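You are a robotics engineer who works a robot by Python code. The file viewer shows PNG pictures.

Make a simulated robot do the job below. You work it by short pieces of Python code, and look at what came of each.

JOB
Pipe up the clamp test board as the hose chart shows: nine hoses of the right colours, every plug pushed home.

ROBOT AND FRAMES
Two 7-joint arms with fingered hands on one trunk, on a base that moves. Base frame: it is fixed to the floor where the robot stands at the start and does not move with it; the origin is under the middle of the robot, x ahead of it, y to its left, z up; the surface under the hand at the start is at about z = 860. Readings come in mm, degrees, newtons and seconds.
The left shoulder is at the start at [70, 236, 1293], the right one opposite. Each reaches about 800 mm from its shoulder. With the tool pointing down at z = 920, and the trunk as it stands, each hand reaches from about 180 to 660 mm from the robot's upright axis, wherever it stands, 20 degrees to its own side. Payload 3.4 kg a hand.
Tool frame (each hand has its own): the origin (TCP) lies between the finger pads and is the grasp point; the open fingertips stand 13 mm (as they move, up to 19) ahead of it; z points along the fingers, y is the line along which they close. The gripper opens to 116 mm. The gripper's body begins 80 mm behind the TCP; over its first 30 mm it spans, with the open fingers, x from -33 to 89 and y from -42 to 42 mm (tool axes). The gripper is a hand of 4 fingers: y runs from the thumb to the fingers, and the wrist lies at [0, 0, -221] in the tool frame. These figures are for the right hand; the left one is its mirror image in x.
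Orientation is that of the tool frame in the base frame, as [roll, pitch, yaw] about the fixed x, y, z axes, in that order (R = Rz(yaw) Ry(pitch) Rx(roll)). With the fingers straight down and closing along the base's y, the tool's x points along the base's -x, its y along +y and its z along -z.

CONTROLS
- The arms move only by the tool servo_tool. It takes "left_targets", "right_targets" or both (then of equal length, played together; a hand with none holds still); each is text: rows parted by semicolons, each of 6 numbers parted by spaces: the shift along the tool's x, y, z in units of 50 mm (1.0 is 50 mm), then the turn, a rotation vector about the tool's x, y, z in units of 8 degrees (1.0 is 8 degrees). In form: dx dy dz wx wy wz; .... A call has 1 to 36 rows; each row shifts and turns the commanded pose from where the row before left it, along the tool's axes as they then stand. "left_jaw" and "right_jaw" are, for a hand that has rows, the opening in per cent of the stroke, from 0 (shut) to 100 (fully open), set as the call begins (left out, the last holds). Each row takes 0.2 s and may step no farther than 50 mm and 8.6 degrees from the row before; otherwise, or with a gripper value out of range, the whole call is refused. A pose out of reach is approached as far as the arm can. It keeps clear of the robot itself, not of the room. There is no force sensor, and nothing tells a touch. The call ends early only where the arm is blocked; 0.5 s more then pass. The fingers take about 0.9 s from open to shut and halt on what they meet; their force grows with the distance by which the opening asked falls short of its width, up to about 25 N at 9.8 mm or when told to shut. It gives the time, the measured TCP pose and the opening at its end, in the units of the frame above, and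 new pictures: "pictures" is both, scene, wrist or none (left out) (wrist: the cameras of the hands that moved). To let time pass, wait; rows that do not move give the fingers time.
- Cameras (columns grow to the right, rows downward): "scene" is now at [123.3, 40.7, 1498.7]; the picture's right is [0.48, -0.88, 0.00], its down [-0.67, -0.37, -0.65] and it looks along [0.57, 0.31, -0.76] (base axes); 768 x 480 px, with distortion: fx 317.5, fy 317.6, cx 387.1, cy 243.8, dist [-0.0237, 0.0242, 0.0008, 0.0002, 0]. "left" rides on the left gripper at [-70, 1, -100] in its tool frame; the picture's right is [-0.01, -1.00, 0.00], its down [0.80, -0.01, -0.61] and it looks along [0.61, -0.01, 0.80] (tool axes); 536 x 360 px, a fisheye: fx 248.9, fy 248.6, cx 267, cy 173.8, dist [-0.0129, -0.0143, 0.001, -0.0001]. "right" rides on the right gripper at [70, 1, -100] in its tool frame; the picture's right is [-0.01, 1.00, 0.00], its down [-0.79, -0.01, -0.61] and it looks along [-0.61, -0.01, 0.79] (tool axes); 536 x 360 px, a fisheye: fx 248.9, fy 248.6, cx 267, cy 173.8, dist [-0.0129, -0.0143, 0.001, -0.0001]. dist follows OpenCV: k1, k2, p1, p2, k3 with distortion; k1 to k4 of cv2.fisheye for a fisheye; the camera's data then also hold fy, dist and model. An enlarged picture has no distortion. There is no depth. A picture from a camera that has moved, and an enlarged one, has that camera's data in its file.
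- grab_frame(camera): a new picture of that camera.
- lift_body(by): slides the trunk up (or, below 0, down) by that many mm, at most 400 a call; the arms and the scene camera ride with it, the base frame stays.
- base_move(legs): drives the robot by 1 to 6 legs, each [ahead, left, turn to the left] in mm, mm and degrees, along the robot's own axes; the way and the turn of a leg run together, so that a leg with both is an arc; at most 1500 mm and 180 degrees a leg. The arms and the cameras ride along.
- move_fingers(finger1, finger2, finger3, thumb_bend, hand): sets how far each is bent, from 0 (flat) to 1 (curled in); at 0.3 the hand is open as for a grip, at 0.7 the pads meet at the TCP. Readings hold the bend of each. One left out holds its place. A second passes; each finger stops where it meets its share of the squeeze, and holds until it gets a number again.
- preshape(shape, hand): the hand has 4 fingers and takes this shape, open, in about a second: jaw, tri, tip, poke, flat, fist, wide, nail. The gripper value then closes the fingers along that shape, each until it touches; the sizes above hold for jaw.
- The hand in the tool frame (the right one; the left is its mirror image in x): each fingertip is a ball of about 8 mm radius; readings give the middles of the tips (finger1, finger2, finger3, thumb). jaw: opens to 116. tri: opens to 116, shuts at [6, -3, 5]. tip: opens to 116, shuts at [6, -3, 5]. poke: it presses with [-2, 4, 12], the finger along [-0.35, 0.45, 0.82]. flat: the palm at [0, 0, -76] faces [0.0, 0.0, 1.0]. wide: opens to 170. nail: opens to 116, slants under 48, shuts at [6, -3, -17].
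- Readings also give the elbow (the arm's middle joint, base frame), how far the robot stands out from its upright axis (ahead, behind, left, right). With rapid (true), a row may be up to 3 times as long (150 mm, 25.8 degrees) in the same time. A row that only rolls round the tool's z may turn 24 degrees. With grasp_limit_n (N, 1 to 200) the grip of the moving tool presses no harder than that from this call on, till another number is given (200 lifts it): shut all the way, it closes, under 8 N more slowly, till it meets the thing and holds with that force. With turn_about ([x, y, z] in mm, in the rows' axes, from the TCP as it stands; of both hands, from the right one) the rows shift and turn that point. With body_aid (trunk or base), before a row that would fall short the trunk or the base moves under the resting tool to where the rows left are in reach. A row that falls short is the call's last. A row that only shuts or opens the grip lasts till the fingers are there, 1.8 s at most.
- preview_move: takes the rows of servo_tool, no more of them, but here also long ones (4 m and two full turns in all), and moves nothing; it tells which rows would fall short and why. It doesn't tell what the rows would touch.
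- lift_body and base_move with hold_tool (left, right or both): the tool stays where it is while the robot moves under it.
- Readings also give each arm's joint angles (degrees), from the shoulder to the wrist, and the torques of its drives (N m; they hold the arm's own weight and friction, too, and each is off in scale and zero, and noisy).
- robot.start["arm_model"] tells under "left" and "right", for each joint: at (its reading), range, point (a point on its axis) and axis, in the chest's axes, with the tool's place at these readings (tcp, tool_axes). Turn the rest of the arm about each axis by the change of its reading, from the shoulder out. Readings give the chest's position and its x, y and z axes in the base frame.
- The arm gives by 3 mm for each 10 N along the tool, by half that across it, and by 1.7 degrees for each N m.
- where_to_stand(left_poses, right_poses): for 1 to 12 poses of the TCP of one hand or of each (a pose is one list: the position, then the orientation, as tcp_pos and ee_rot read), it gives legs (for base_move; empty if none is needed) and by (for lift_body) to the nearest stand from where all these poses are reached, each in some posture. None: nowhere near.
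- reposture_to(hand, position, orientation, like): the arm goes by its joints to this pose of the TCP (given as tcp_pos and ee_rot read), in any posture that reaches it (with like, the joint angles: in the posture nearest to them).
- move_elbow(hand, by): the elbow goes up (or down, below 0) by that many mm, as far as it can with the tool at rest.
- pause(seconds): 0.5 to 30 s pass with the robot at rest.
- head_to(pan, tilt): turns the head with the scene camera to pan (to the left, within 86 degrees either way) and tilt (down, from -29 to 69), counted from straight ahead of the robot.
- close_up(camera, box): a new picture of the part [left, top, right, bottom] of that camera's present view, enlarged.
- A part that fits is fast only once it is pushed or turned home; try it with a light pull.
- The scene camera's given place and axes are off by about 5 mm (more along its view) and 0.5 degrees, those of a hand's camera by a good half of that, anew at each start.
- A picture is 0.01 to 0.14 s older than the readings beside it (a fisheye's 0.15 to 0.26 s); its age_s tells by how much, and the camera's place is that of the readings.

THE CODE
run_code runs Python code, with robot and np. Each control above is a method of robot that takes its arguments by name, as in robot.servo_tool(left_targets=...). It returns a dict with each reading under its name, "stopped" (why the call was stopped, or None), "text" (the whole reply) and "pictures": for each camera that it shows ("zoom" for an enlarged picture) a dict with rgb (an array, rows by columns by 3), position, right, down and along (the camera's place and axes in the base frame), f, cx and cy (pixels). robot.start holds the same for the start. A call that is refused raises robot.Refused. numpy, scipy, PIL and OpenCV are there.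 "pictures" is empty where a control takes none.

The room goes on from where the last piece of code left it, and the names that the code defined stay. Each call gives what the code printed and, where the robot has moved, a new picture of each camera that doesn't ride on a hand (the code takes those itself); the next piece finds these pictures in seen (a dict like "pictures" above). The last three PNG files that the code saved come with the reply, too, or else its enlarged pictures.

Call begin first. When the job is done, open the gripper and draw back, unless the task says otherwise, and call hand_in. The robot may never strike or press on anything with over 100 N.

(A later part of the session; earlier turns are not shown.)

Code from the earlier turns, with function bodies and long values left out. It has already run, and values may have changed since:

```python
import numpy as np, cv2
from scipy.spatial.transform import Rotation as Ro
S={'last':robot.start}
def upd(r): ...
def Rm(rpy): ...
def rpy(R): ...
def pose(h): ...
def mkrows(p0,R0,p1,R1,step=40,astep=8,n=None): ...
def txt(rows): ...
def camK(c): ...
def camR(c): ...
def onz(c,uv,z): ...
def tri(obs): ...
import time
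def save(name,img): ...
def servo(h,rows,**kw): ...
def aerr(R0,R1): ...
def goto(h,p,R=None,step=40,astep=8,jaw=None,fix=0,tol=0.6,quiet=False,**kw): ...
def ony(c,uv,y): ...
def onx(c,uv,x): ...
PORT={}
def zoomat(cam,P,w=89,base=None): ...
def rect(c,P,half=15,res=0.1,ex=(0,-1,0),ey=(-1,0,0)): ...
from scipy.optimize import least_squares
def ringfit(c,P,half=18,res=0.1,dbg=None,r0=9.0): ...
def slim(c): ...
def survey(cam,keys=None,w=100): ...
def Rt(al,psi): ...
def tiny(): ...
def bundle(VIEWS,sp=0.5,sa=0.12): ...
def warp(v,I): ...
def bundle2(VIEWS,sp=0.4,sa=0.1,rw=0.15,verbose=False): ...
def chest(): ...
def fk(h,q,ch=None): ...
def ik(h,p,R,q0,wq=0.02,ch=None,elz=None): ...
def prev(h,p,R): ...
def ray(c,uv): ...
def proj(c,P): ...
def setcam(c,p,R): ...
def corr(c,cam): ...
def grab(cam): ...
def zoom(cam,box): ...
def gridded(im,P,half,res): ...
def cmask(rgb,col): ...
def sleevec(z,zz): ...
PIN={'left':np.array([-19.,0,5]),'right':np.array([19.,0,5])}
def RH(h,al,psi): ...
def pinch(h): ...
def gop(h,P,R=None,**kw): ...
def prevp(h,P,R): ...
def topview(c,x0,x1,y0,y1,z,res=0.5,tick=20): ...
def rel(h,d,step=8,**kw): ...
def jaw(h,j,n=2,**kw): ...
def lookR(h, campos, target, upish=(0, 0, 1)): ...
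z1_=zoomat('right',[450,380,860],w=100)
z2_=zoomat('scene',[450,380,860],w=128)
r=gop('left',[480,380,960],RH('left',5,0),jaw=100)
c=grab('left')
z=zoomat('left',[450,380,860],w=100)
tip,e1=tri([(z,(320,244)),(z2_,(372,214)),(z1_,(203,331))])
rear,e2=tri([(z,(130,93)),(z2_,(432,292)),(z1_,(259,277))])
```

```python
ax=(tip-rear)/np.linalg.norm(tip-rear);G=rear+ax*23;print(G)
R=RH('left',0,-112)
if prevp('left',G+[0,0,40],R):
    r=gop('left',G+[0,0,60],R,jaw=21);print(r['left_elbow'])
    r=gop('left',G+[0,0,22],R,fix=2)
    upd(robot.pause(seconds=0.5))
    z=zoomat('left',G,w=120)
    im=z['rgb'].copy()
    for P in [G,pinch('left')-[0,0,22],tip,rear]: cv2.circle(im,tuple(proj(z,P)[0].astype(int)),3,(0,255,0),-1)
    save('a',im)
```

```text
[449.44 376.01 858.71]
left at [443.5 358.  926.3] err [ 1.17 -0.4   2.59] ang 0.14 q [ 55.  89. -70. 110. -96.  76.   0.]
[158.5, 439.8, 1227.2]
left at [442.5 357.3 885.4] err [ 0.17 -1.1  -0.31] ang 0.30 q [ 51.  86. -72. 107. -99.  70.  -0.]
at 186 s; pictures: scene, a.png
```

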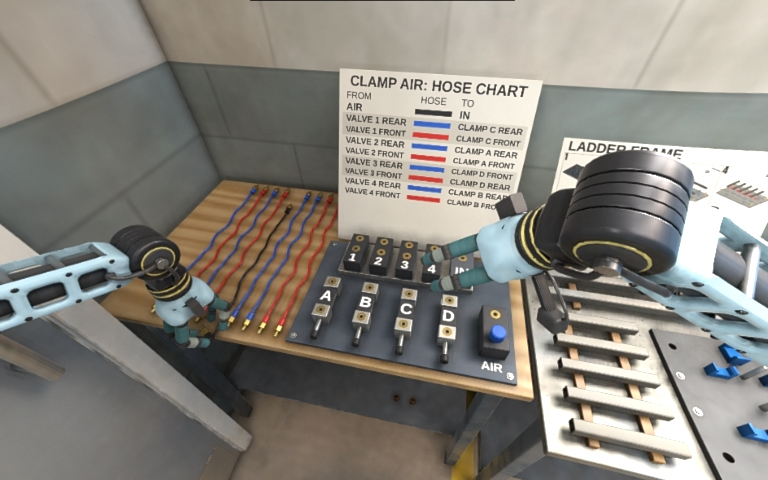

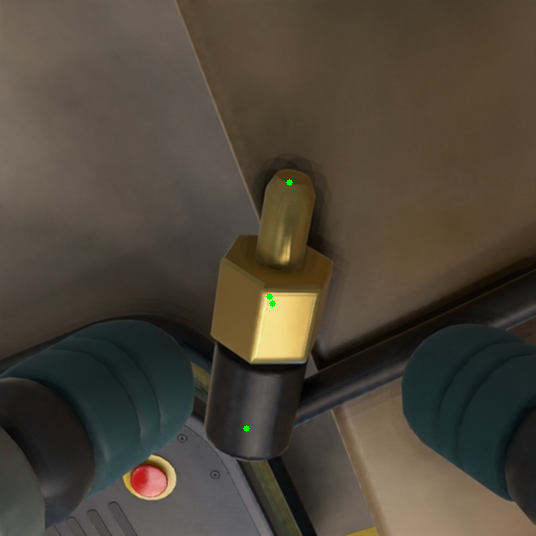

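```python
print(proj(z,pinch('left')),z['f'],S['last']['left_fingertips'])
p,R=pose('left')
for uv in [(193,388),(403,388)]:
    v=ray(z,uv)[0];P=z['position']+v*np.linalg.norm(pinch('left')-z['position']);print(R.T@(P-p))
```

```text
[[271.37 371.75]] 959.0 [[-19.4, 20.0, 4.5], [19.1, 20.1, 3.8], [19.3, -20.5, 5.5], [-17.6, -19.9, 5.0]]
[-17.39   9.44   3.76]
[-17.8  -15.82   3.35]
at 186 s; pictures: none, as the robot has not moved
```

```python
def fingermid(h,z=None,show=False):
    if z is None: z=zoomat(h,pinch(h),w=130)
    p,R=pose(h);P=pinch(h);vd=P-z['position'];vd/=np.linalg.norm(vd)
    ex=R[:,1];ey=np.cross(vd,ex)
    im=rect(z,P,28,0.1,ex=ex,ey=ey).astype(np.float32)
    m=(im[...,1]>1.35*im[...,0]+3)&(im[...,2]>1.3*im[...,0]+3)&(im[...,2]<1.35*im[...,1])
    m=cv2.morphologyEx(m.astype(np.uint8),cv2.MORPH_OPEN,np.ones((5,5)))[200:360]
    col=m.sum(0)>8;n=280
    l=np.nonzero(col[:n])[0];r_=np.nonzero(col[n:])[0]
    if len(l)==0 or len(r_)==0: return None
    return (l.max()*0.1-28,r_.min()*0.1)
print(fingermid('left'))
for j in [35,21,50,21]:
    r=jaw('left',j,4);upd(robot.pause(seconds=0.5));print(j,fingermid('left'),r['left_fingertips'][0],r['left_fingertips'][3])
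tiny()
```

```text
(np.float64(-16.1), np.float64(9.9))
35 (np.float64(-24.0), np.float64(17.8)) [-18.9, 27.9, 4.4] [-18.1, -28.2, 5.5]
21 (np.float64(-16.0), np.float64(9.700000000000001)) [-19.1, 20.5, 4.1] [-18.0, -20.0, 5.3]
50 None [-18.7, 36.9, 4.1] [-18.2, -36.5, 5.0]
21 (np.float64(-16.1), np.float64(9.9)) [-19.2, 19.8, 5.5] [-18.7, -20.9, 4.9]
at 194 s; pictures: scene, t.png
```

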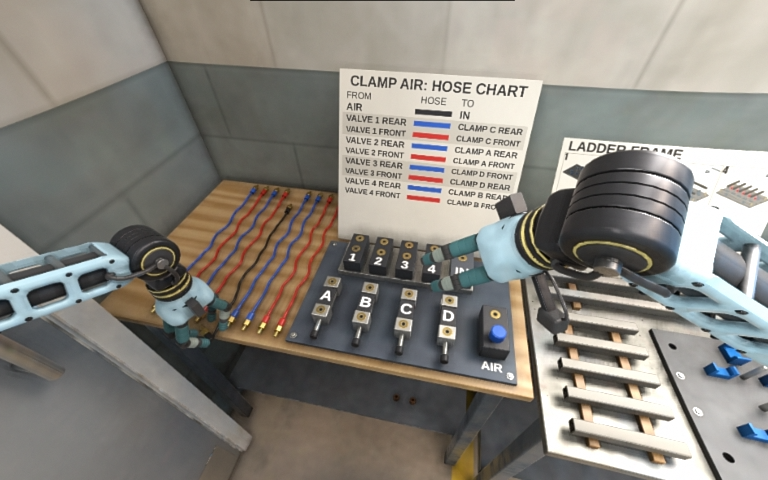

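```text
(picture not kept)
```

```python
PIN['left']=np.array([-18,-3.1,4.5])
R=RH('left',0,-112)
G2=G.copy();G2[2]=861
r=gop('left',G2+[0,0,12],R,fix=1)
r=gop('left',G2,R,step=5,fix=1)
upd(robot.pause(seconds=0.5))
z1_=zoomat('left',pinch('left'),w=120)
r=jaw('left',0,grasp_limit_n=15);print(r['left_width'],r['left_fingertips'])
z2_=zoomat('left',pinch('left'),w=120)
r=rel('left',[0,0,40]);print(r['left_width'],r['left_fingertips'])
upd(robot.pause(seconds=0.5))
z3_=zoomat('left',pinch('left'),w=120);save('a',np.hstack([z1_['rgb'],z2_['rgb'],z3_['rgb']]))
```

```text
left at [439.4 360.8 877.2] err [-0.43  0.32 -0.3 ] ang 0.20 q [  50.   86.  -73.  107. -100.   68.   -0.]
left at [440.3 362.4 865. ] err [ 0.47  1.92 -0.5 ] ang 0.25 q [  49.   85.  -74.  105. -100.   67.   -1.]
5.8 [[-19.3, 12.9, 3.5], [18.2, 4.1, 4.1], [19.0, -5.5, 3.7], [-17.9, -10.7, 4.5]]
6.4 [[-19.3, 12.9, 3.5], [18.2, 4.1, 4.1], [19.0, -5.5, 3.7], [-17.9, -10.7, 4.5]]
at 201 s; pictures: scene, a.png
```

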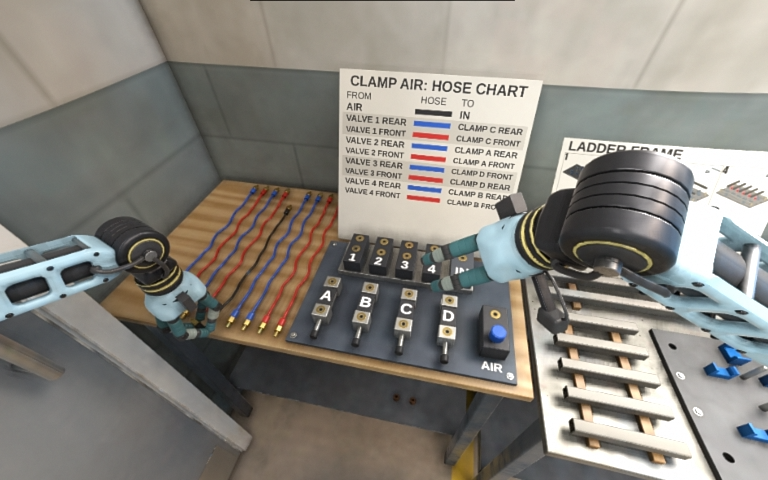

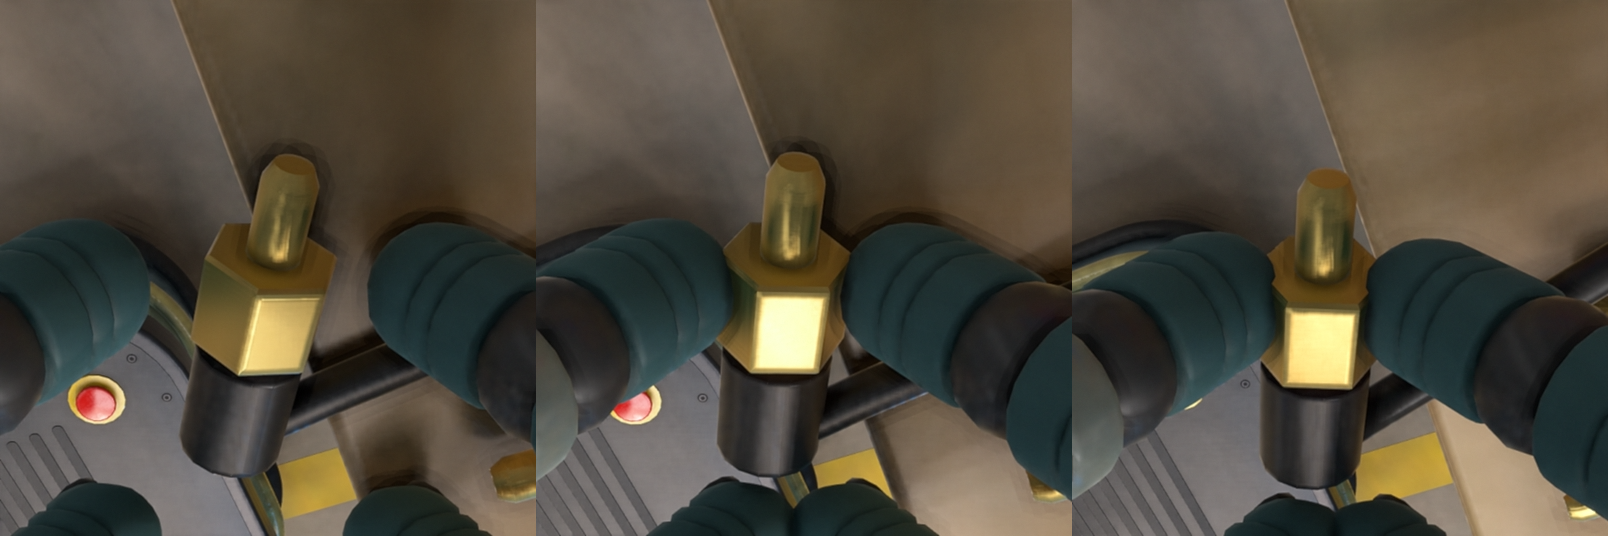

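```python
def clearL(q):
    tp,tR,pts,_=fk('left',q);el,wr=pts[3],pts[5];sh=pts[1]
    out=[]
    for a_,b_,rad in [(sh,el,55),(el,el,72),(el,wr,50),(wr,wr,60),(wr,tp,45)]:
        for s in np.linspace(0,1,8):
            P=a_+(b_-a_)*s
            dh=np.hypot(P[0]-314,P[1]-516)-14 if P[2]<1290 else np.linalg.norm(P-[314,516,1290])-14
            df=np.hypot(max(380-P[0],P[0]-437,0),max(546-P[1],0))
            dd=568-P[1] if P[0]<437 else 630-P[1]
            out.append(min(dh,df,dd)-rad)
    return min(out)
def pathL(pts,step=15,astep=5,**kw):
    for P,R in pts:
        if not prevp('left',P,R): return False
        r=gop('left',P,R,step=step,astep=astep,**kw);print('  clear %.0f'%clearL(r['left_joint angles']),r['left_elbow'],r['left_fingertips'][0],r['left_fingertips'][3])
        if r['stopped']: return False
    return True
pathL([([500,372,1000],RH('left',10,-80)),([560,365,1150],RH('left',35,-40)),([560,340,1280],RH('left',55,-30))])
upd(robot.pause(seconds=1))
c=grab('left');save('a',cv2.resize(c['rgb'][::-1,::-1],None,fx=1.5,fy=1.5,interpolation=cv2.INTER_CUBIC))
c=grab('right');save('b',cv2.resize(c['rgb'][::-1,::-1],None,fx=1.5,fy=1.5,interpolation=cv2.INTER_CUBIC))
```

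```text
left at [ 499.2  354.9 1007.5] err [-0.69  0.13 -0.06] ang 0.44 q [ 61.  81. -60.  96. -85.  88.  23.]
  clear 38 [191.4, 430.0, 1221.6] [-19.3, 12.9, 3.5] [-17.9, -10.7, 4.5]
left at [ 568.4  353.3 1164.3] err [ 1.07 -1.51  0.29] ang 0.52 q [ 70.  83. -48.  90. -74.  81.  58.]
  clear 18 [182.8, 434.7, 1236.1] [-18.8, 10.0, 2.7] [-18.5, -11.3, 3.0]
left at [ 565.8  335.4 1296.5] err [ 1.6   1.4  -0.83] ang 0.53 q [ 75.  88. -40.  97. -69.  72.  73.]
  clear 41 [154.7, 439.2, 1249.3] [-18.8, 10.0, 2.7] [-18.5, -11.3, 3.0]
at 211 s; pictures: scene, a.png, b.png
```

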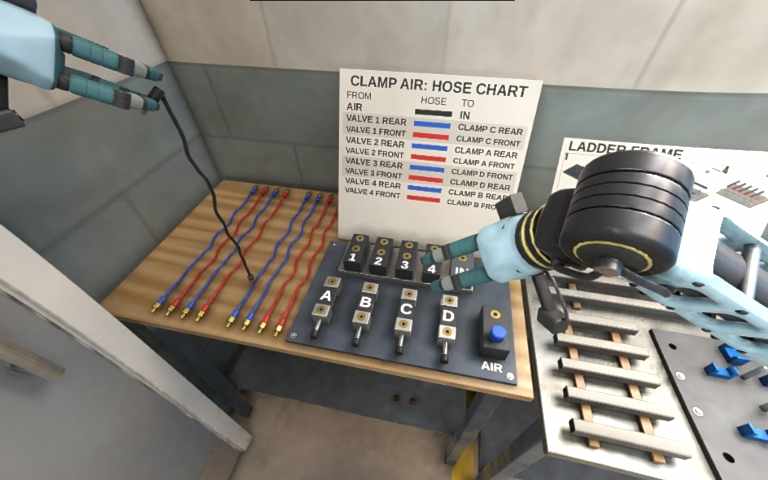

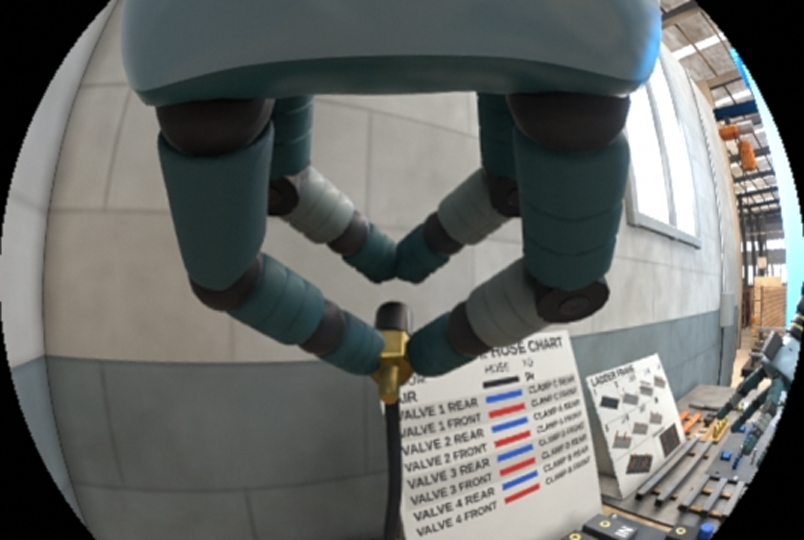

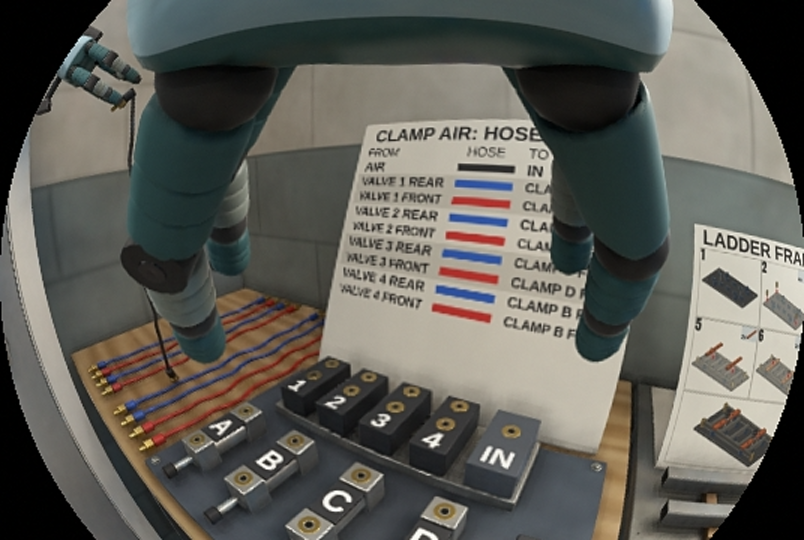

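```python
pathL([([540,300,1400],RH('left',60,-30)),([500,190,1400],RH('left',60,-35))],step=10)
r=gop('right',[470,100,1000],RH('right',40,55),jaw=45);print(r['right_elbow'])
upd(robot.pause(seconds=5))
ims=[]
for i in range(3):
    c=grab('right');ims.append(c['rgb'][::-1,::-1]);upd(robot.pause(seconds=0.5))
save('a',np.hstack(ims))
```

```text
left at [ 541.7  292.8 1420. ] err [-1.17 -1.96  2.16] ang 0.24 q [ 93.  73. -34.  93. -78.  88.  86.]
  clear 48 [219.3, 423.9, 1270.2] [-18.8, 10.0, 2.7] [-17.5, -10.3, 3.0]
left at [ 501.7  185.8 1417.5] err [-0.7   1.27 -0.34] ang 0.11 q [ 95.  69. -33. 108. -77.  88. 103.]
  clear 41 [237.8, 415.6, 1267.4] [-18.8, 10.0, 2.7] [-17.5, -10.3, 3.0]
right at [ 476.7  108.8 1017.3] err [ 0.2  -0.49  1.26] ang 0.33 q [  62.    6.  -75.  104. -138.   74.  126.]
[369.3, -306.1, 1111.2]
at 227 s; pictures: scene, a.png
```

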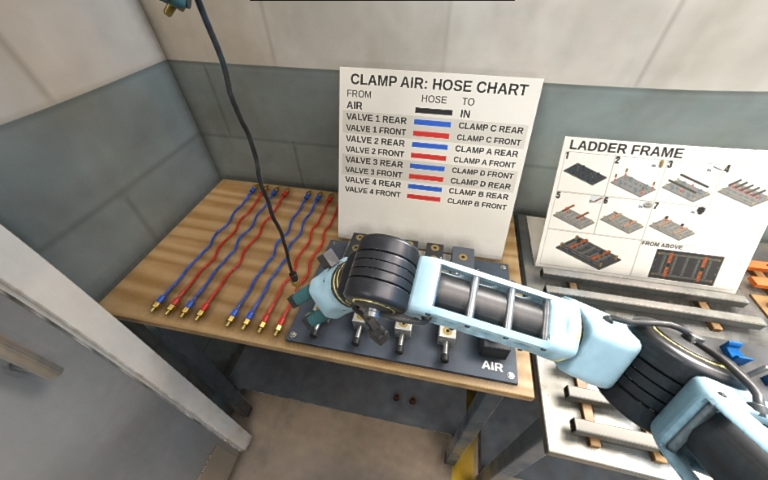

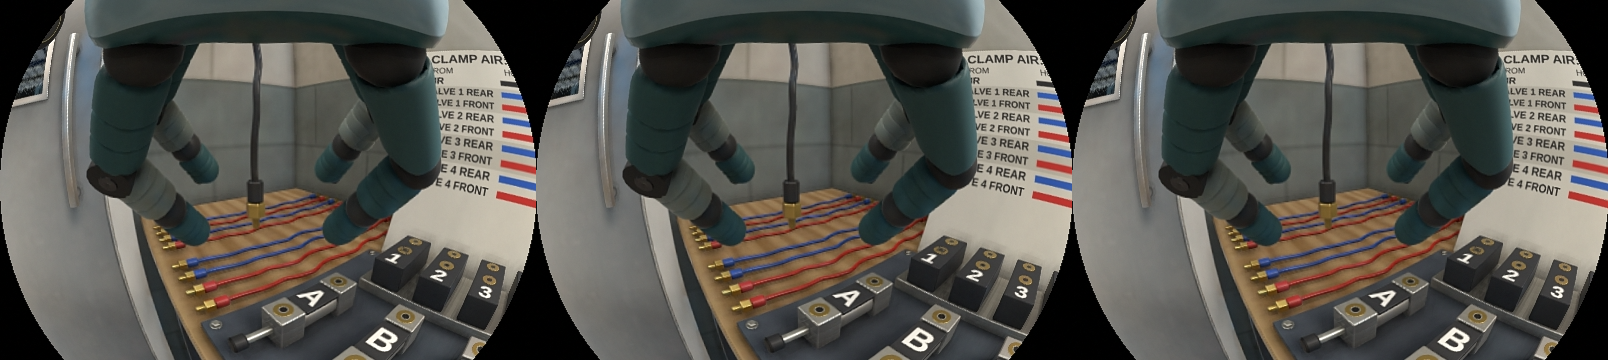

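```python
v=ray(c,(535-255,359-203))[0];H0=c['position']+v*205;print(H0)
za=zoomat('right',H0,w=89,base=c);zs=zoom('scene',[294-64,277-40,294+64,277+40])
save('a',np.hstack([za['rgb'][28:508],zs['rgb'][:,184:584]]))
print(fingermid('right'))
```

```text
[516.95 179.04 988.6 ]
None
at 227 s; pictures: a.png
```

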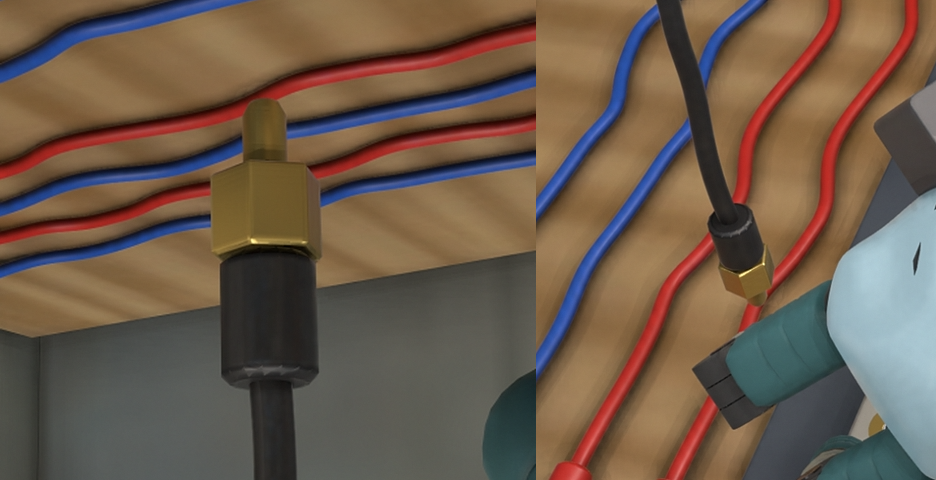

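```python
DIM=dict(lp=12.,rp=3.1,lh=12.,rh=7.9,ls=18.,rs=6.55)
TH=np.linspace(0,2*np.pi,32,endpoint=False)
def frame(a):
    a=a/np.linalg.norm(a);e=np.array([1.,0,0]) if abs(a[0])<0.9 else np.array([0,1.,0])
    e1=e-a*(e@a);e1/=np.linalg.norm(e1);return e1,np.cross(a,e1),a
def prims(T,a,phi,D=None):
    D=D or DIM;e1,e2,a=frame(a)
    def ring(s,r,th=TH): return T+s*a+r*(np.cos(th)[:,None]*e1+np.sin(th)[:,None]*e2)
    h6=np.radians(phi)+np.arange(6)*np.pi/3;s1=D['lp'];s2=s1+D['lh'];s3=s2+D['ls']
    return [np.vstack([ring(0,D['rp']-1.0),ring(2,D['rp']),ring(s1,D['rp'])]),
            np.vstack([ring(s1+.1,D['rh'],h6),ring(s2-.1,D['rh'],h6)]),
            np.vstack([ring(s2+1,D['rs']),ring(s3-1,D['rs']),ring(s3,D['rs']-1)])]
def hulls(c,T,a,phi,D=None):
    ps=prims(T,a,phi,D);uv=proj(c,np.vstack(ps));out=[];i=0
    for p in ps:
        u=uv[i:i+len(p)];i+=len(p);out.append(u[cv2.convexHull(u.astype(np.float32),returnPoints=False)[:,0]])
    return out
def hedges(H):
    E=np.roll(H,-1,0)-H;L=np.linalg.norm(E,axis=1);k=L>1e-4;H,E,L=H[k],E[k],L[k];N=np.c_[E[:,1],-E[:,0]]/L[:,None]
    if ((H-H.mean(0))*N).sum()<0: N=-N
    return H,E,L,N
def sdist(H,pts):
    H,E,L,N=hedges(H);return (pts@N.T-(H*N).sum(1)).max(1)
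def teal(rgb):
    im=rgb.astype(np.float32);m=(im[...,1]>1.35*im[...,0]+3)&(im[...,2]>1.3*im[...,0]+3)&(im[...,2]<1.3*im[...,1])
    return cv2.morphologyEx(m.astype(np.uint8),cv2.MORPH_OPEN,np.ones((5,5)))
def prep(c):
    if 'sm' not in c:
        x=c['rgb'].astype(np.float32);c['sm']=cv2.GaussianBlur(np.sqrt(x+8)*16,(0,0),1.0)
        c['occ']=cv2.dilate(teal(c['rgb']),np.ones((11,11)))>0
def contour(c,T,a,phi,D=None,sp=4,hide=0):
    Hs=hulls(c,T,a,phi,D);P=[];Nn=[];I=[];D=D or DIM
    sc=c['f']/np.linalg.norm(T-c['position'])
    rear=proj(c,T+a/np.linalg.norm(a)*(D['lp']+D['lh']+D['ls']))[0]
    for i,H in enumerate(Hs):
        if i==0 and hide: continue
        H,E,L,N=hedges(H);cs=np.r_[0,np.cumsum(L)];s=np.arange(sp/2,cs[-1],sp);j=np.searchsorted(cs,s)-1
        p=H[j]+E[j]*((s-cs[j])/L[j])[:,None];ok=np.ones(len(p),bool)
        for k,G in enumerate(Hs):
            if k!=i: ok&=sdist(G,p)>2
        if i==2: ok&=np.linalg.norm(p-rear,axis=1)>3.8*sc
        P.append(p[ok]);Nn.append(N[j][ok]);I+=[i]*ok.sum()
    return np.vstack(P),np.vstack(Nn),np.array(I)
def samp(im,uv):
    return cv2.remap(im,uv[...,0].astype(np.float32),uv[...,1].astype(np.float32),cv2.INTER_LINEAR,borderMode=cv2.BORDER_REPLICATE)
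def findedges(c,P,N,I,k):
    prep(c);s=np.arange(-k,k+0.01,0.5);uv=P[:,None]+N[:,None]*s[None,:,None]
    pr=samp(c['sm'],uv);g=np.linalg.norm(np.gradient(pr,axis=1),axis=2)*2
    w=np.minimum(g,12+0.25*g)*np.exp(-0.5*(s/(0.7*k))**2);j=w.argmax(1);n=np.arange(len(P))
    Q=uv[n,j];Hh,W=c['occ'].shape
    ok=(g[n,j]>2.0)&(j>0)&(j<len(s)-1)&(Q[:,0]>2)&(Q[:,1]>2)&(Q[:,0]<W-3)&(Q[:,1]<Hh-3)
    for X in (Q,P): ok&=~c['occ'][np.clip(X[:,1].astype(int),0,Hh-1),np.clip(X[:,0].astype(int),0,W-1)]
    return Q[ok],I[ok]
def plugfit(cs,T,a,phi=0,sig=None,sa=10,dims=False,ks=(14,9,6,4,3),hide=0,sT=20):
    # cs: pictures; sig: how far each picture's camera may be off (mm)
    T0=np.array(T,float);a0=np.array(a,float)/np.linalg.norm(a);e1,e2,_=frame(a0);n=len(cs);sig=sig or [0.01]+[0.8]*(n-1)
    dk=list(DIM)
    def un(x):
        a=a0+e1*np.radians(x[3])+e2*np.radians(x[4]);a/=np.linalg.norm(a)
        D=dict(zip(dk,np.array([DIM[k] for k in dk])+x[6+3*n:])) if dims else DIM
        return T0+x[:3]+20*(a0-a),a,x[5],x[6:6+3*n].reshape(n,3),D
    best=None
    for ph in ([phi] if phi is not None else [0,20,40]):
        x=np.zeros(6+3*n+(6 if dims else 0));x[5]=ph
        for k in ks:
            T,a,p_,off,D=un(x);E=[findedges(c,*contour(c,T+off[i],a,p_,D,hide=hide),k) for i,c in enumerate(cs)]
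            def f(x):
                T,a,p_,off,D=un(x);o=[]
                for i,c in enumerate(cs):
                    Hs=hulls(c,T+off[i],a,p_,D);Q,I=E[i]
                    for j in range(3):
                        if (I==j).any(): d=sdist(Hs[j],Q[I==j])/max(0.8,k/5);o.append(np.sign(d)*np.sqrt(np.log1p(d*d)))
                return np.concatenate(o+[x[:3]/sT,x[3:5]/sa,[(x[5]-ph)/60],(off/np.array(sig)[:,None]).ravel(),x[6+3*n:]/1.0])
            s=least_squares(f,x,diff_step=None,max_nfev=15,x_scale=1.0,jac=lambda x:np.array([(f(x+h)-f(x-h))/0.04 for h in np.eye(len(x))*0.02]).T);x=s.x
        ne=sum(len(e[0]) for e in E);score=ne-2*s.cost
        if best is None or score>best[0]: best=(score,x,E,s,ne)
    score,x,E,s,ne=best;T,a,p_,off,D=un(x)
    sd=np.sqrt(np.diag(np.linalg.inv(s.jac.T@s.jac+1e-9*np.eye(len(x)))))
    return dict(T=T,a=a,phi=p_,off=off,D=D,E=E,cost=2*s.cost/ne,ne=ne,sd=sd[:5])
def overlay(c,F,i=0,crop=None,pts=()):
    im=np.ascontiguousarray(c['rgb'].copy())
    for H in hulls(c,F['T']+F['off'][i],F['a'],F['phi'],F['D']): cv2.polylines(im,[np.round(H*16).astype(np.int32)],True,(0,255,0),1,cv2.LINE_AA,4)
    for P in pts: cv2.drawMarker(im,tuple(int(round(t)) for t in proj(c,P)[0]),(255,0,255),cv2.MARKER_CROSS,9,1)
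    if crop:
        u,v=proj(c,F['T']+F['a']*20)[0];Hh,W=im.shape[:2];w,h=crop
        u=int(np.clip(u-w/2,0,W-w));v=int(np.clip(v-h/2,0,Hh-h));im=im[v:v+h,u:u+w]
    return im if c['cam']=='scene' else im[::-1,::-1]
UP=np.array([0,0,1.])
rear,e=tri([(za,(270,372+28)),(zs,(730-536+184,218))]);print(rear,e)
t=time.time();F=plugfit([za,zs],rear-UP*42,UP,phi=None,sig=[0.01,0.7],dims=True,sa=2);print(time.time()-t,{k:v for k,v in F.items() if k!='E'})
save('a',np.hstack([overlay(za,F,0,(300,400)),overlay(zs,F,1,(300,400))]))
```

```text
[ 515.63  177.66 1007.36] [0.20748724212995928, 0.20748724213000724]
9.391074419021606 {'T': array([514.88, 176.46, 966.69]), 'a': array([-0.02, -0.02,  1.  ]), 'phi': np.float64(13.249493944247206), 'off': array([[-0.  , -0.  , -0.  ],
       [ 0.38,  1.06,  0.42]]), 'D': {'lp': np.float64(11.719606039656085), 'rp': np.float64(3.0038651086793844), 'lh': np.float64(12.569845660386918), 'rh': np.float64(7.855071525064115), 'ls': np.float64(18.128998755799643), 'rs': np.float64(6.572128887107158)}, 'cost': np.float64(0.27088231470497476), 'ne': 223, 'sd': array([0.45, 0.71, 0.37, 0.21, 0.31])}
at 227 s; pictures: a.png
```

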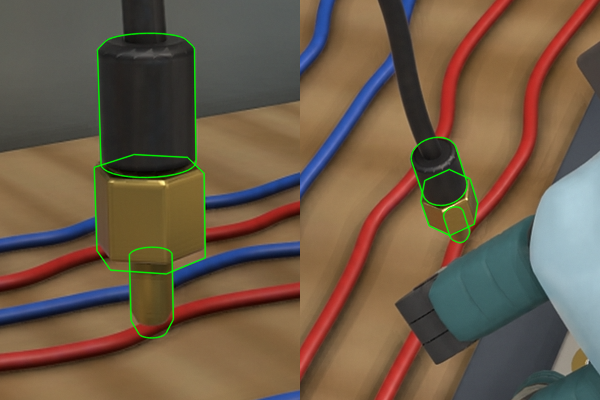

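```python
DIM.update(lp=11.,rp=3.1,lh=12.,rh=7.9,ls=18.,rs=6.55)
r=jaw('right',28,3);upd(robot.pause(seconds=0.5));zf=zoomat('right',pinch('right'),w=130);print(fingermid('right',zf),r['right_fingertips'])
def ballfit(h,z):
    # middle of the two near fingertips as the camera sees it, in the tool frame
    p,R=pose(h);P=pinch(h);vd=P-z['position'];vd/=np.linalg.norm(vd);ex=R[:,1];ey=np.cross(vd,ex)
    if ey@R[:,2]<0: ey=-ey
    im=rect(z,P,30,0.1,ex=ex,ey=ey);m=teal(im)
    cs,_=cv2.findContours(m,cv2.RETR_EXTERNAL,cv2.CHAIN_APPROX_NONE);pts=np.vstack([c[:,0] for c in cs])*0.1-30;out=[]
    for sg in (-1,1):
        q=pts[(pts[:,0]*sg>0)&(np.abs(pts[:,1])<7)];x0=q[np.abs(q[:,0]).argmin()];ce=x0+[sg*7.5,0]
        for it in range(3):
            d=pts-ce;rr=np.hypot(*d.T);k=(np.abs(rr-7.5)<1.5)&((d@np.array([-sg*0.85,0.5]))/rr>0.1)
            f=least_squares(lambda x:np.hypot(*(pts[k]-x[:2]).T)-x[2],[*ce,7.5],loss='soft_l1',f_scale=0.2);ce=f.x[:2]
        out.append(f.x)
    mid=(out[0]+out[1])/2
    return R.T@(P+mid[0]*ex+mid[1]*ey-p),out,im
m,o,im=ballfit('right',zf);print(m,o);save('a',im)
```

```text
(np.float64(-18.7), np.float64(14.600000000000001)) [[19.2, 24.0, 5.4], [-18.1, 24.2, 5.5], [-19.6, -24.2, 5.6], [19.5, -24.1, 4.8]]
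[16.68 -2.56  3.86] [array([-26.48,  -2.93,   7.59]), array([21.35, -2.24,  6.91])]
at 229 s; pictures: scene, a.png
```

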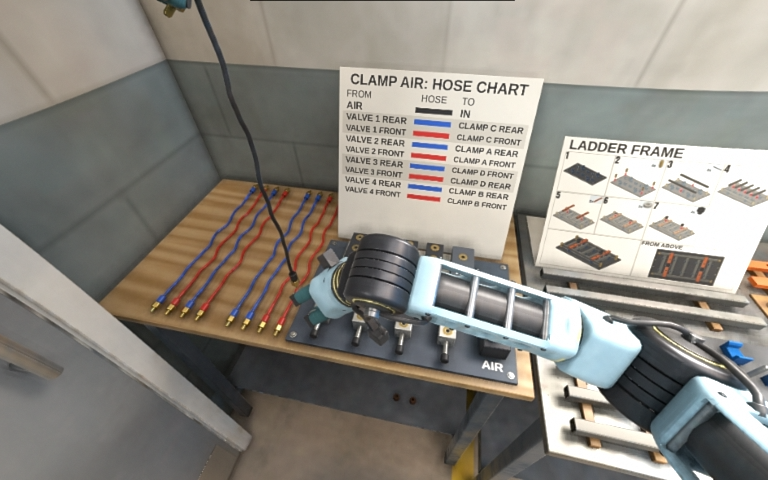

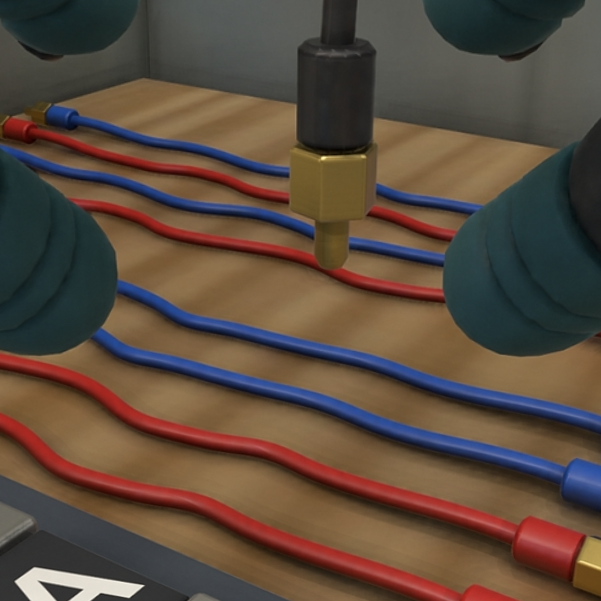

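```python
PIN['right']=np.array([17.3,-2.1,4.2])
def hdir(psi): return np.array([np.cos(np.radians(psi)),np.sin(np.radians(psi)),0])
R=RH('right',42,55);G=rear-UP*14
r=gop('right',G-25*hdir(55),R,step=12,fix=1);upd(robot.pause(seconds=0.6))
za=zoomat('right',G-UP*6,w=110)
F=plugfit([za],G-UP*27,UP,phi=13,sa=1);print(F['T']+27*F['a'],G,F['cost'],F['ne'],F['sd'])
G=F['T']+27*F['a']
r=gop('right',G,R,step=8,fix=2);upd(robot.pause(seconds=0.6))
zb=zoomat('right',G-UP*6,w=120)
F2=plugfit([zb],G-UP*27,UP,phi=13,sa=1);print(F2['T']+27*F2['a'],pinch('right'),F2['cost'],F2['ne'],F2['sd'])
save('a',np.hstack([overlay(za,F),overlay(zb,F2,pts=[pinch('right')])]))
```

```text
right at [ 505.3  167.8 1008.1] err [-0.03  1.19  0.04] ang 0.31 q [  63.   -5.  -76.   87. -140.   67.  123.]
[515.6  177.41 994.55] [515.63 177.66 993.36] 0.46321141415498507 194 [0.1  0.14 0.05 0.18 0.26]
right at [ 520.6  187.8 1009.5] err [0.96 0.96 0.25] ang 0.39 q [  64.  -10.  -76.   79. -140.   64.  120.]
[514.69 176.89 993.99] [516.76 178.3  994.75] 0.4683472623831008 206 [0.07 0.1  0.05 0.14 0.2 ]
at 236 s; pictures: scene, a.png
```

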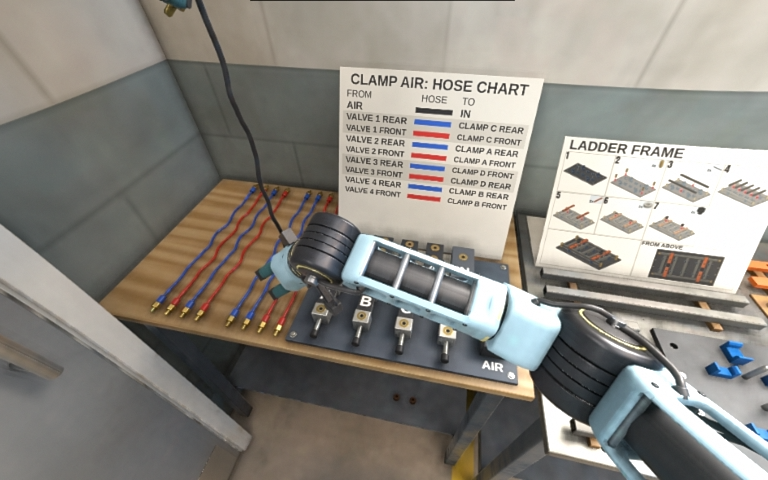

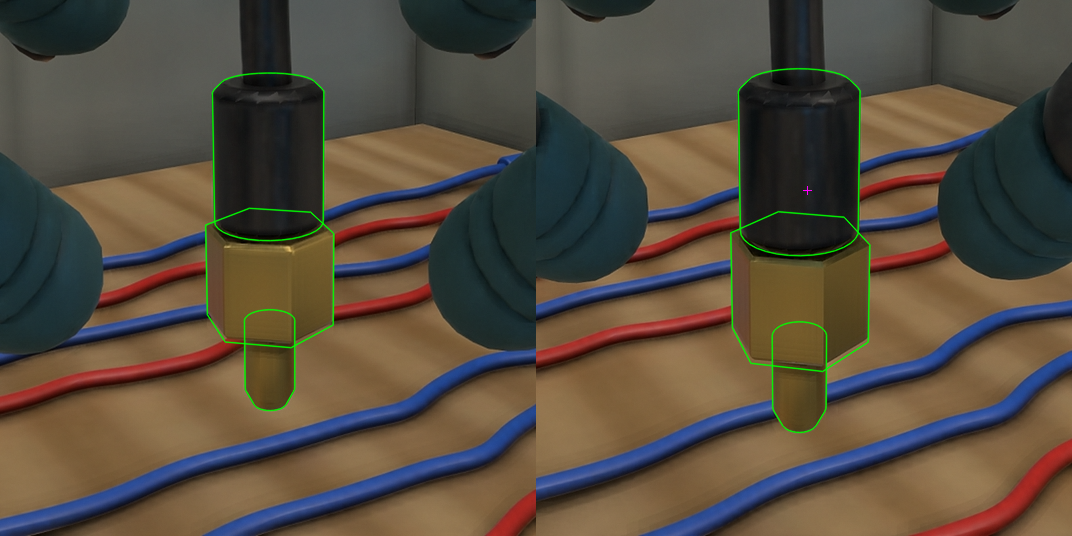

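```python
Fd=plugfit([zb,za],F2['T'],F2['a'],phi=F2['phi'],sig=[0.01,1.5],sa=1,dims=True,ks=(6,4,3));print(Fd['D'],Fd['cost'],Fd['T'],Fd['a'])
d=F2['T']+27*F2['a']-pinch('right');r=rel('right',d);upd(robot.pause(seconds=0.5))
zb=zoomat('right',G-UP*6,w=120)
F2=plugfit([zb],F2['T'],UP,phi=F2['phi'],sa=1);print(F2['T']+27*F2['a']-pinch('right'))
r=upd(robot.move_fingers(hand='right',finger1=0.8,thumb_bend=0.8));print(r['right_bend'],r['right_fingertips'])
upd(robot.pause(seconds=0.6))
zc=zoomat('right',G-UP*6,w=120)
F3=plugfit([zc],F2['T'],UP,phi=F2['phi'],sa=10);print(F3['T']+27*F3['a']-pinch('right'),F3['a'],F3['cost'],F3['ne'],F3['sd'])
save('a',np.hstack([overlay(zb,F2,pts=[pinch('right')]),overlay(zc,F3,pts=[pinch('right')])]))
```

```text
{'lp': np.float64(11.545263940736747), 'rp': np.float64(3.143807106258013), 'lh': np.float64(11.555256928684443), 'rh': np.float64(7.984888994659775), 'ls': np.float64(18.205635086222), 'rs': np.float64(6.719564175946838)} 0.13479151498801192 [516.14 178.95 966.17] [-0.02 -0.03  1.  ]
[1.79 1.43 2.9 ]
[0.7, 0.59, 0.59, 0.76] [[19.5, 8.9, 0.6], [-18.1, 24.2, 5.5], [-19.6, -24.2, 5.6], [18.6, -1.5, 1.1]]
[5.15 5.52 2.8 ] [0.08 0.11 0.99] 0.8605972009672626 62 [0.11 0.14 0.07 0.32 0.4 ]
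at 241 s; pictures: scene, a.png
```

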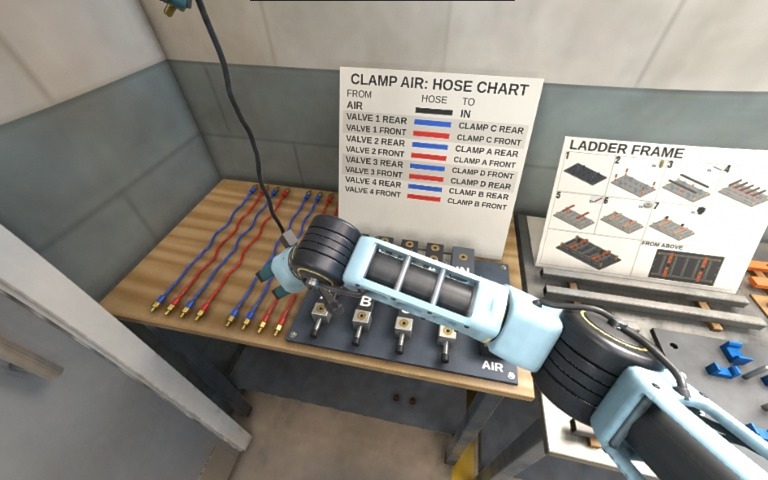

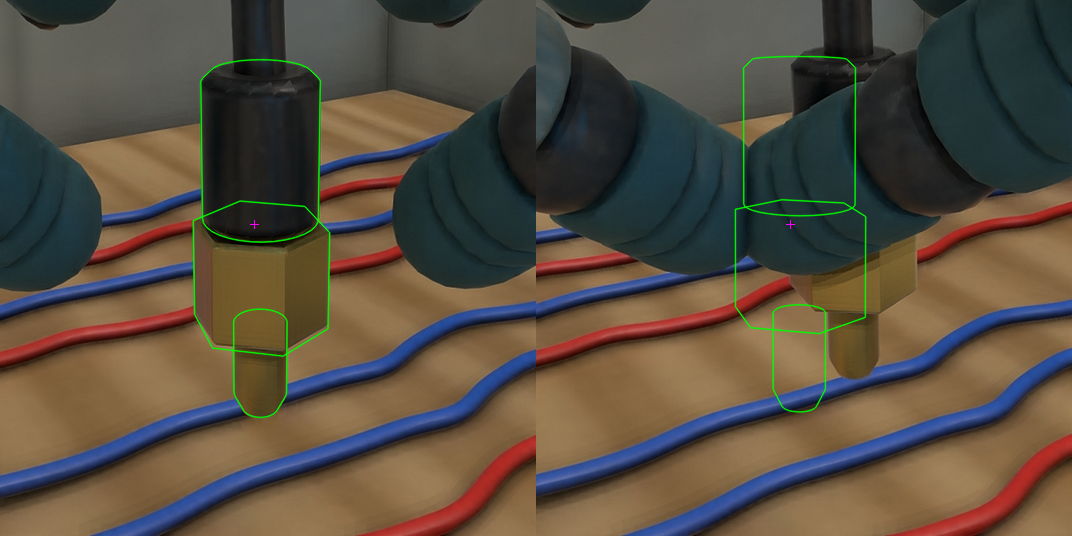

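```python
r=jaw('right',30,3)
def localize(cam,keys=None,nmax=5,base=None,w=100):
    b0=base or grab(cam);H,W=b0['rgb'].shape[:2];cand=[]
    for k in (keys or [k for k in PORT if k not in USED]):
        X=(PORT[k]-b0['position'])@camR(b0);d=np.linalg.norm(X)
        if X[2]<0.4*d: continue
        u,v=proj(b0,PORT[k])[0]
        if not(20<u<W-20 and 14<v<H-20): continue
        if cam!='scene' and v>290: continue
        im=rect(b0,PORT[k],10,0.5).astype(float);y=((np.minimum(im[...,0],im[...,1]*1.25)-im[...,2])/(im.sum(2)+30)>0.07)&(im[...,1]>0.62*im[...,0])
        if y.mean()>0.22: cand.append((d,k))
    cand.sort();obs=[]
    for d,k in cand:
        z=zoomat(cam,PORT[k],w=w if cam!='scene' else 128,base=b0);f=ringfit(z,PORT[k])
        if f and f['n']>=55 and f['rms']<0.16: obs.append((k,ray(z,f['uv'])[0]))
        if len(obs)>=nmax: break
    p0=b0['position']
    def f(x):
        dR=Ro.from_rotvec(np.radians(x[3:])).as_matrix()
        return np.concatenate([np.cross(PORT[k]-p0-x[:3],dR@v)/0.06 for k,v in obs]+[x[:3]/1.2,x[3:]/0.15])
    s=least_squares(f,np.zeros(6),loss='soft_l1')
    return dict(dp=s.x[:3],dR=Ro.from_rotvec(np.radians(s.x[3:])).as_matrix(),keys=[k for k,_ in obs],res=np.abs(s.fun[:-6]).max()*0.06 if obs else None,ang=s.x[3:],p0=p0)
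def applyloc(c,L):
    c=dict(c);setcam(c,c['position']+L['dp'],L['dR']@camR(c));return c
USED=set()
r=gop('right',[540,60,960],RH('right',42,30),step=20)
last=None
for d in [[0,0,0],[0,0,0],[1,0,0],[1,0,0],[-1,0,0],[0,1,0],[0,-1,0],[0,0,-1],[0,0,-1],[0,0,1]]:
    r=rel('right',d);upd(robot.pause(seconds=0.5));L=localize('right',nmax=4)
    P=L['p0']+L['dp']+L['dR']@(pinch('right')-L['p0'])
    print(d,'true',P,'read',pinch('right'),'chest',S['last']['chest position'],L['keys'],'%.2f'%L['res'],L['ang'])
tiny()
```

```text
right at [546.8  65.7 975. ] err [-0.85 -1.14  0.3 ] ang 0.39 q [  58.    6.  -77.   97. -156.   77.  145.]
[0, 0, 0] true [539.94  58.2  960.22] read [539.1   58.68 960.56] chest [59.0, -67.2, 1234.9] ['CR', 'BR', 'AF', 'AR'] 0.01 [ 0.02 -0.09 -0.05]
[0, 0, 0] true [539.92  58.18 960.23] read [539.1   58.68 960.56] chest [59.0, -67.2, 1234.9] ['CR', 'BR', 'AF', 'AR'] 0.01 [ 0.02 -0.09 -0.05]
[1, 0, 0] true [538.88  58.07 961.19] read [539.2   59.08 960.96] chest [59.0, -67.2, 1234.9] ['CR', 'BR', 'AF', 'AR'] 0.06 [-0.1  -0.09 -0.07]
[1, 0, 0] true [538.88  58.11 961.19] read [539.2   59.08 960.96] chest [59.0, -67.2, 1234.9] ['CR', 'BR', 'AF', 'AR'] 0.05 [-0.12 -0.09 -0.09]
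[-1, 0, 0] true [538.7   58.13 961.81] read [539.    59.48 961.06] chest [59.0, -67.2, 1234.9] ['CR', 'BR', 'AF', 'AR'] 0.02 [-0.03 -0.04 -0.1 ]
[0, 1, 0] true [538.78  60.49 962.01] read [539.2   59.88 962.06] chest [59.0, -67.2, 1234.9] ['CR', 'BR', 'AF', 'AR'] 0.03 [-0.07 -0.03 -0.02]
[0, -1, 0] true [538.27  58.01 962.41] read [538.2   58.28 961.26] chest [59.0, -67.2, 1234.9] ['CR', 'BR', 'AF', 'AR'] 0.02 [ 0.01 -0.08 -0.06]
[0, 0, -1] true [538.6   57.57 961.62] read [538.2   58.88 961.16] chest [59.0, -67.2, 1234.9] ['CR', 'BR', 'AF', 'AR'] 0.01 [ 0.01 -0.14 -0.02]
[0, 0, -1] true [538.26  59.41 959.47] read [538.7   59.48 959.56] chest [59.0, -67.2, 1234.9] ['CR', 'BR', 'AF', 'AR'] 0.05 [-0.06  0.03 -0.13]
[0, 0, 1] true [538.28  59.54 959.48] read [538.7   59.58 959.56] chest [59.0, -67.2, 1234.9] ['CR', 'BR', 'AF', 'AR'] 0.06 [-0.08  0.04 -0.14]
at 295 s; pictures: scene, t.png
```

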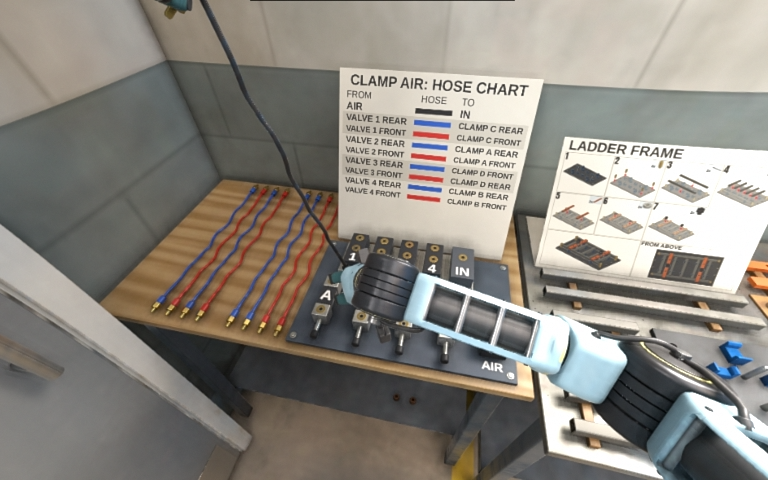

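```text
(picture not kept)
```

```python
def showcam(cam,name='a',s=1.5):
    c=grab(cam);save(name,cv2.resize(c['rgb'][::-1,::-1],None,fx=s,fy=s,interpolation=cv2.INTER_CUBIC));return c
c=showcam('right');z=zoom('scene',[280,210,420,330]);save('b',z['rgb'])
```

```text
at 299 s; pictures: a.png, b.png
```

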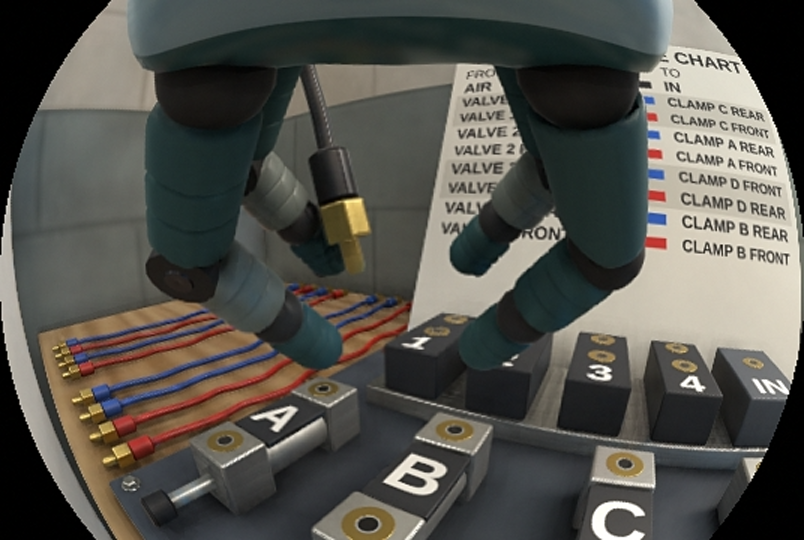

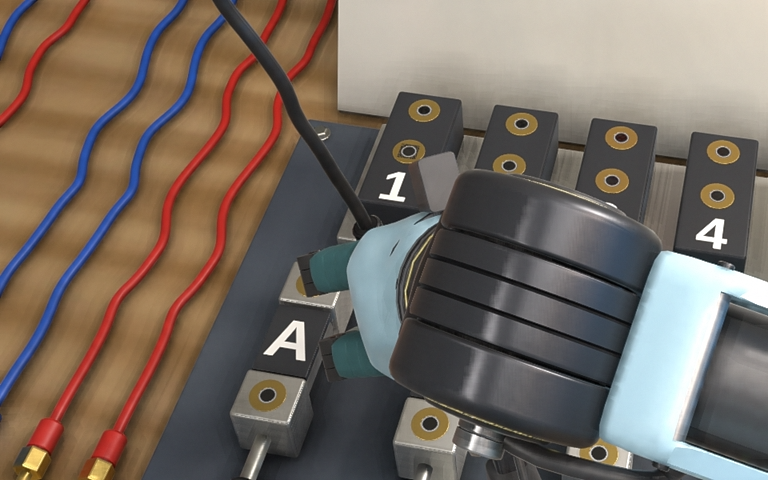

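```python
G=np.array([515.6,177.6,994])
r=gop('right',G+[0,0,-5],RH('right',42,55),step=8,jaw=45)
r=gop('right',G-70*hdir(55),RH('right',42,55),step=10)
upd(robot.pause(seconds=5))
zz=[]
for psi,dz,back in [(55,0,65),(90,10,60),(20,10,60)]:
    R=RH('right',35,psi)
    if not prevp('right',G-back*hdir(psi)+[0,0,dz],R): continue
    r=gop('right',G-back*hdir(psi)+[0,0,dz],R,step=20);upd(robot.pause(seconds=0.6))
    b0=grab('right');L=localize('right',base=b0);print(L['keys'],L['dp'],L['ang'],L['res'])
    zz.append(applyloc(zoomat('right',G-UP*6,w=89,base=b0),L))
Fs=[plugfit([z],G-UP*27,UP,phi=None,sa=1) for z in zz]
for F in Fs: print(F['T'],F['phi'],F['cost'],F['ne'])
Fd=plugfit(zz,np.mean([F['T'] for F in Fs],0),UP,phi=Fs[0]['phi'],sig=[0.3]*len(zz),sa=2,dims=True,ks=(9,6,4,3));print(Fd['D'],Fd['cost'],Fd['T'],Fd['a'],Fd['off'])
save('a',np.hstack([overlay(z,Fd,i,(300,440)) for i,z in enumerate(zz)]))
```

```text
right at [ 521.2  186.7 1005.9] err [ 1.56 -0.33  2.2 ] ang 0.32 q [  63.  -10.  -76.   78. -140.   64.  120.]
right at [ 477.8  130.3 1007.3] err [-1.69  0.61 -1.4 ] ang 0.15 q [  61.    3.  -77.  100. -142.   70.  127.]
right at [ 483.5  133.  1007.8] err [ 0.16 -2.19  0.44] ang 0.51 q [  64.   -2.  -76.   93. -135.   75.  123.]
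['AF', 'BR', 'AR'] [ 0.94 -0.26 -0.33] [0.01 0.01 0.02] 0.01568573336325585
right at [ 513.1  132.1 1017.6] err [-0.4   2.74  0.24] ang 0.48 q [  68.   -3.  -69.   74. -106.   71.   69.]
['AF', 'AR'] [ 0.87 -0.58  0.65] [-0.   -0.04 -0.04] 0.004346909844066715
right at [ 470.4  161.3 1018.5] err [ 0.85 -1.78  1.14] ang 0.38 q [  66.  -20.  -80.   81. -150.   93.  161.]
['AF', 'BF', 'CF', 'AR', 'BR'] [-0.2  -1.77  0.1 ] [-0.06 -0.05  0.  ] 0.13367875885893454
[512.57 174.65 967.56] 33.047505806099785 0.40842673012882375 195
[515.82 178.72 966.02] -4.724000641122642 0.8977848576123725 117
[512.62 179.35 966.67] 26.033094950239242 0.4140834678017391 188
{'lp': np.float64(11.36883661364809), 'rp': np.float64(3.1842242311907007), 'lh': np.float64(11.626548193065556), 'rh': np.float64(8.129045646402774), 'ls': np.float64(18.32419929681339), 'rs': np.float64(6.767781804630275)} 0.3989674421920775 [513.5  178.07 965.81] [ 0.03 -0.    1.  ] [[ 0.71 -0.86  0.3 ]
 [-0.91 -0.36 -0.15]
 [ 0.2   1.23 -0.15]]
at 339 s; pictures: scene, a.png
```

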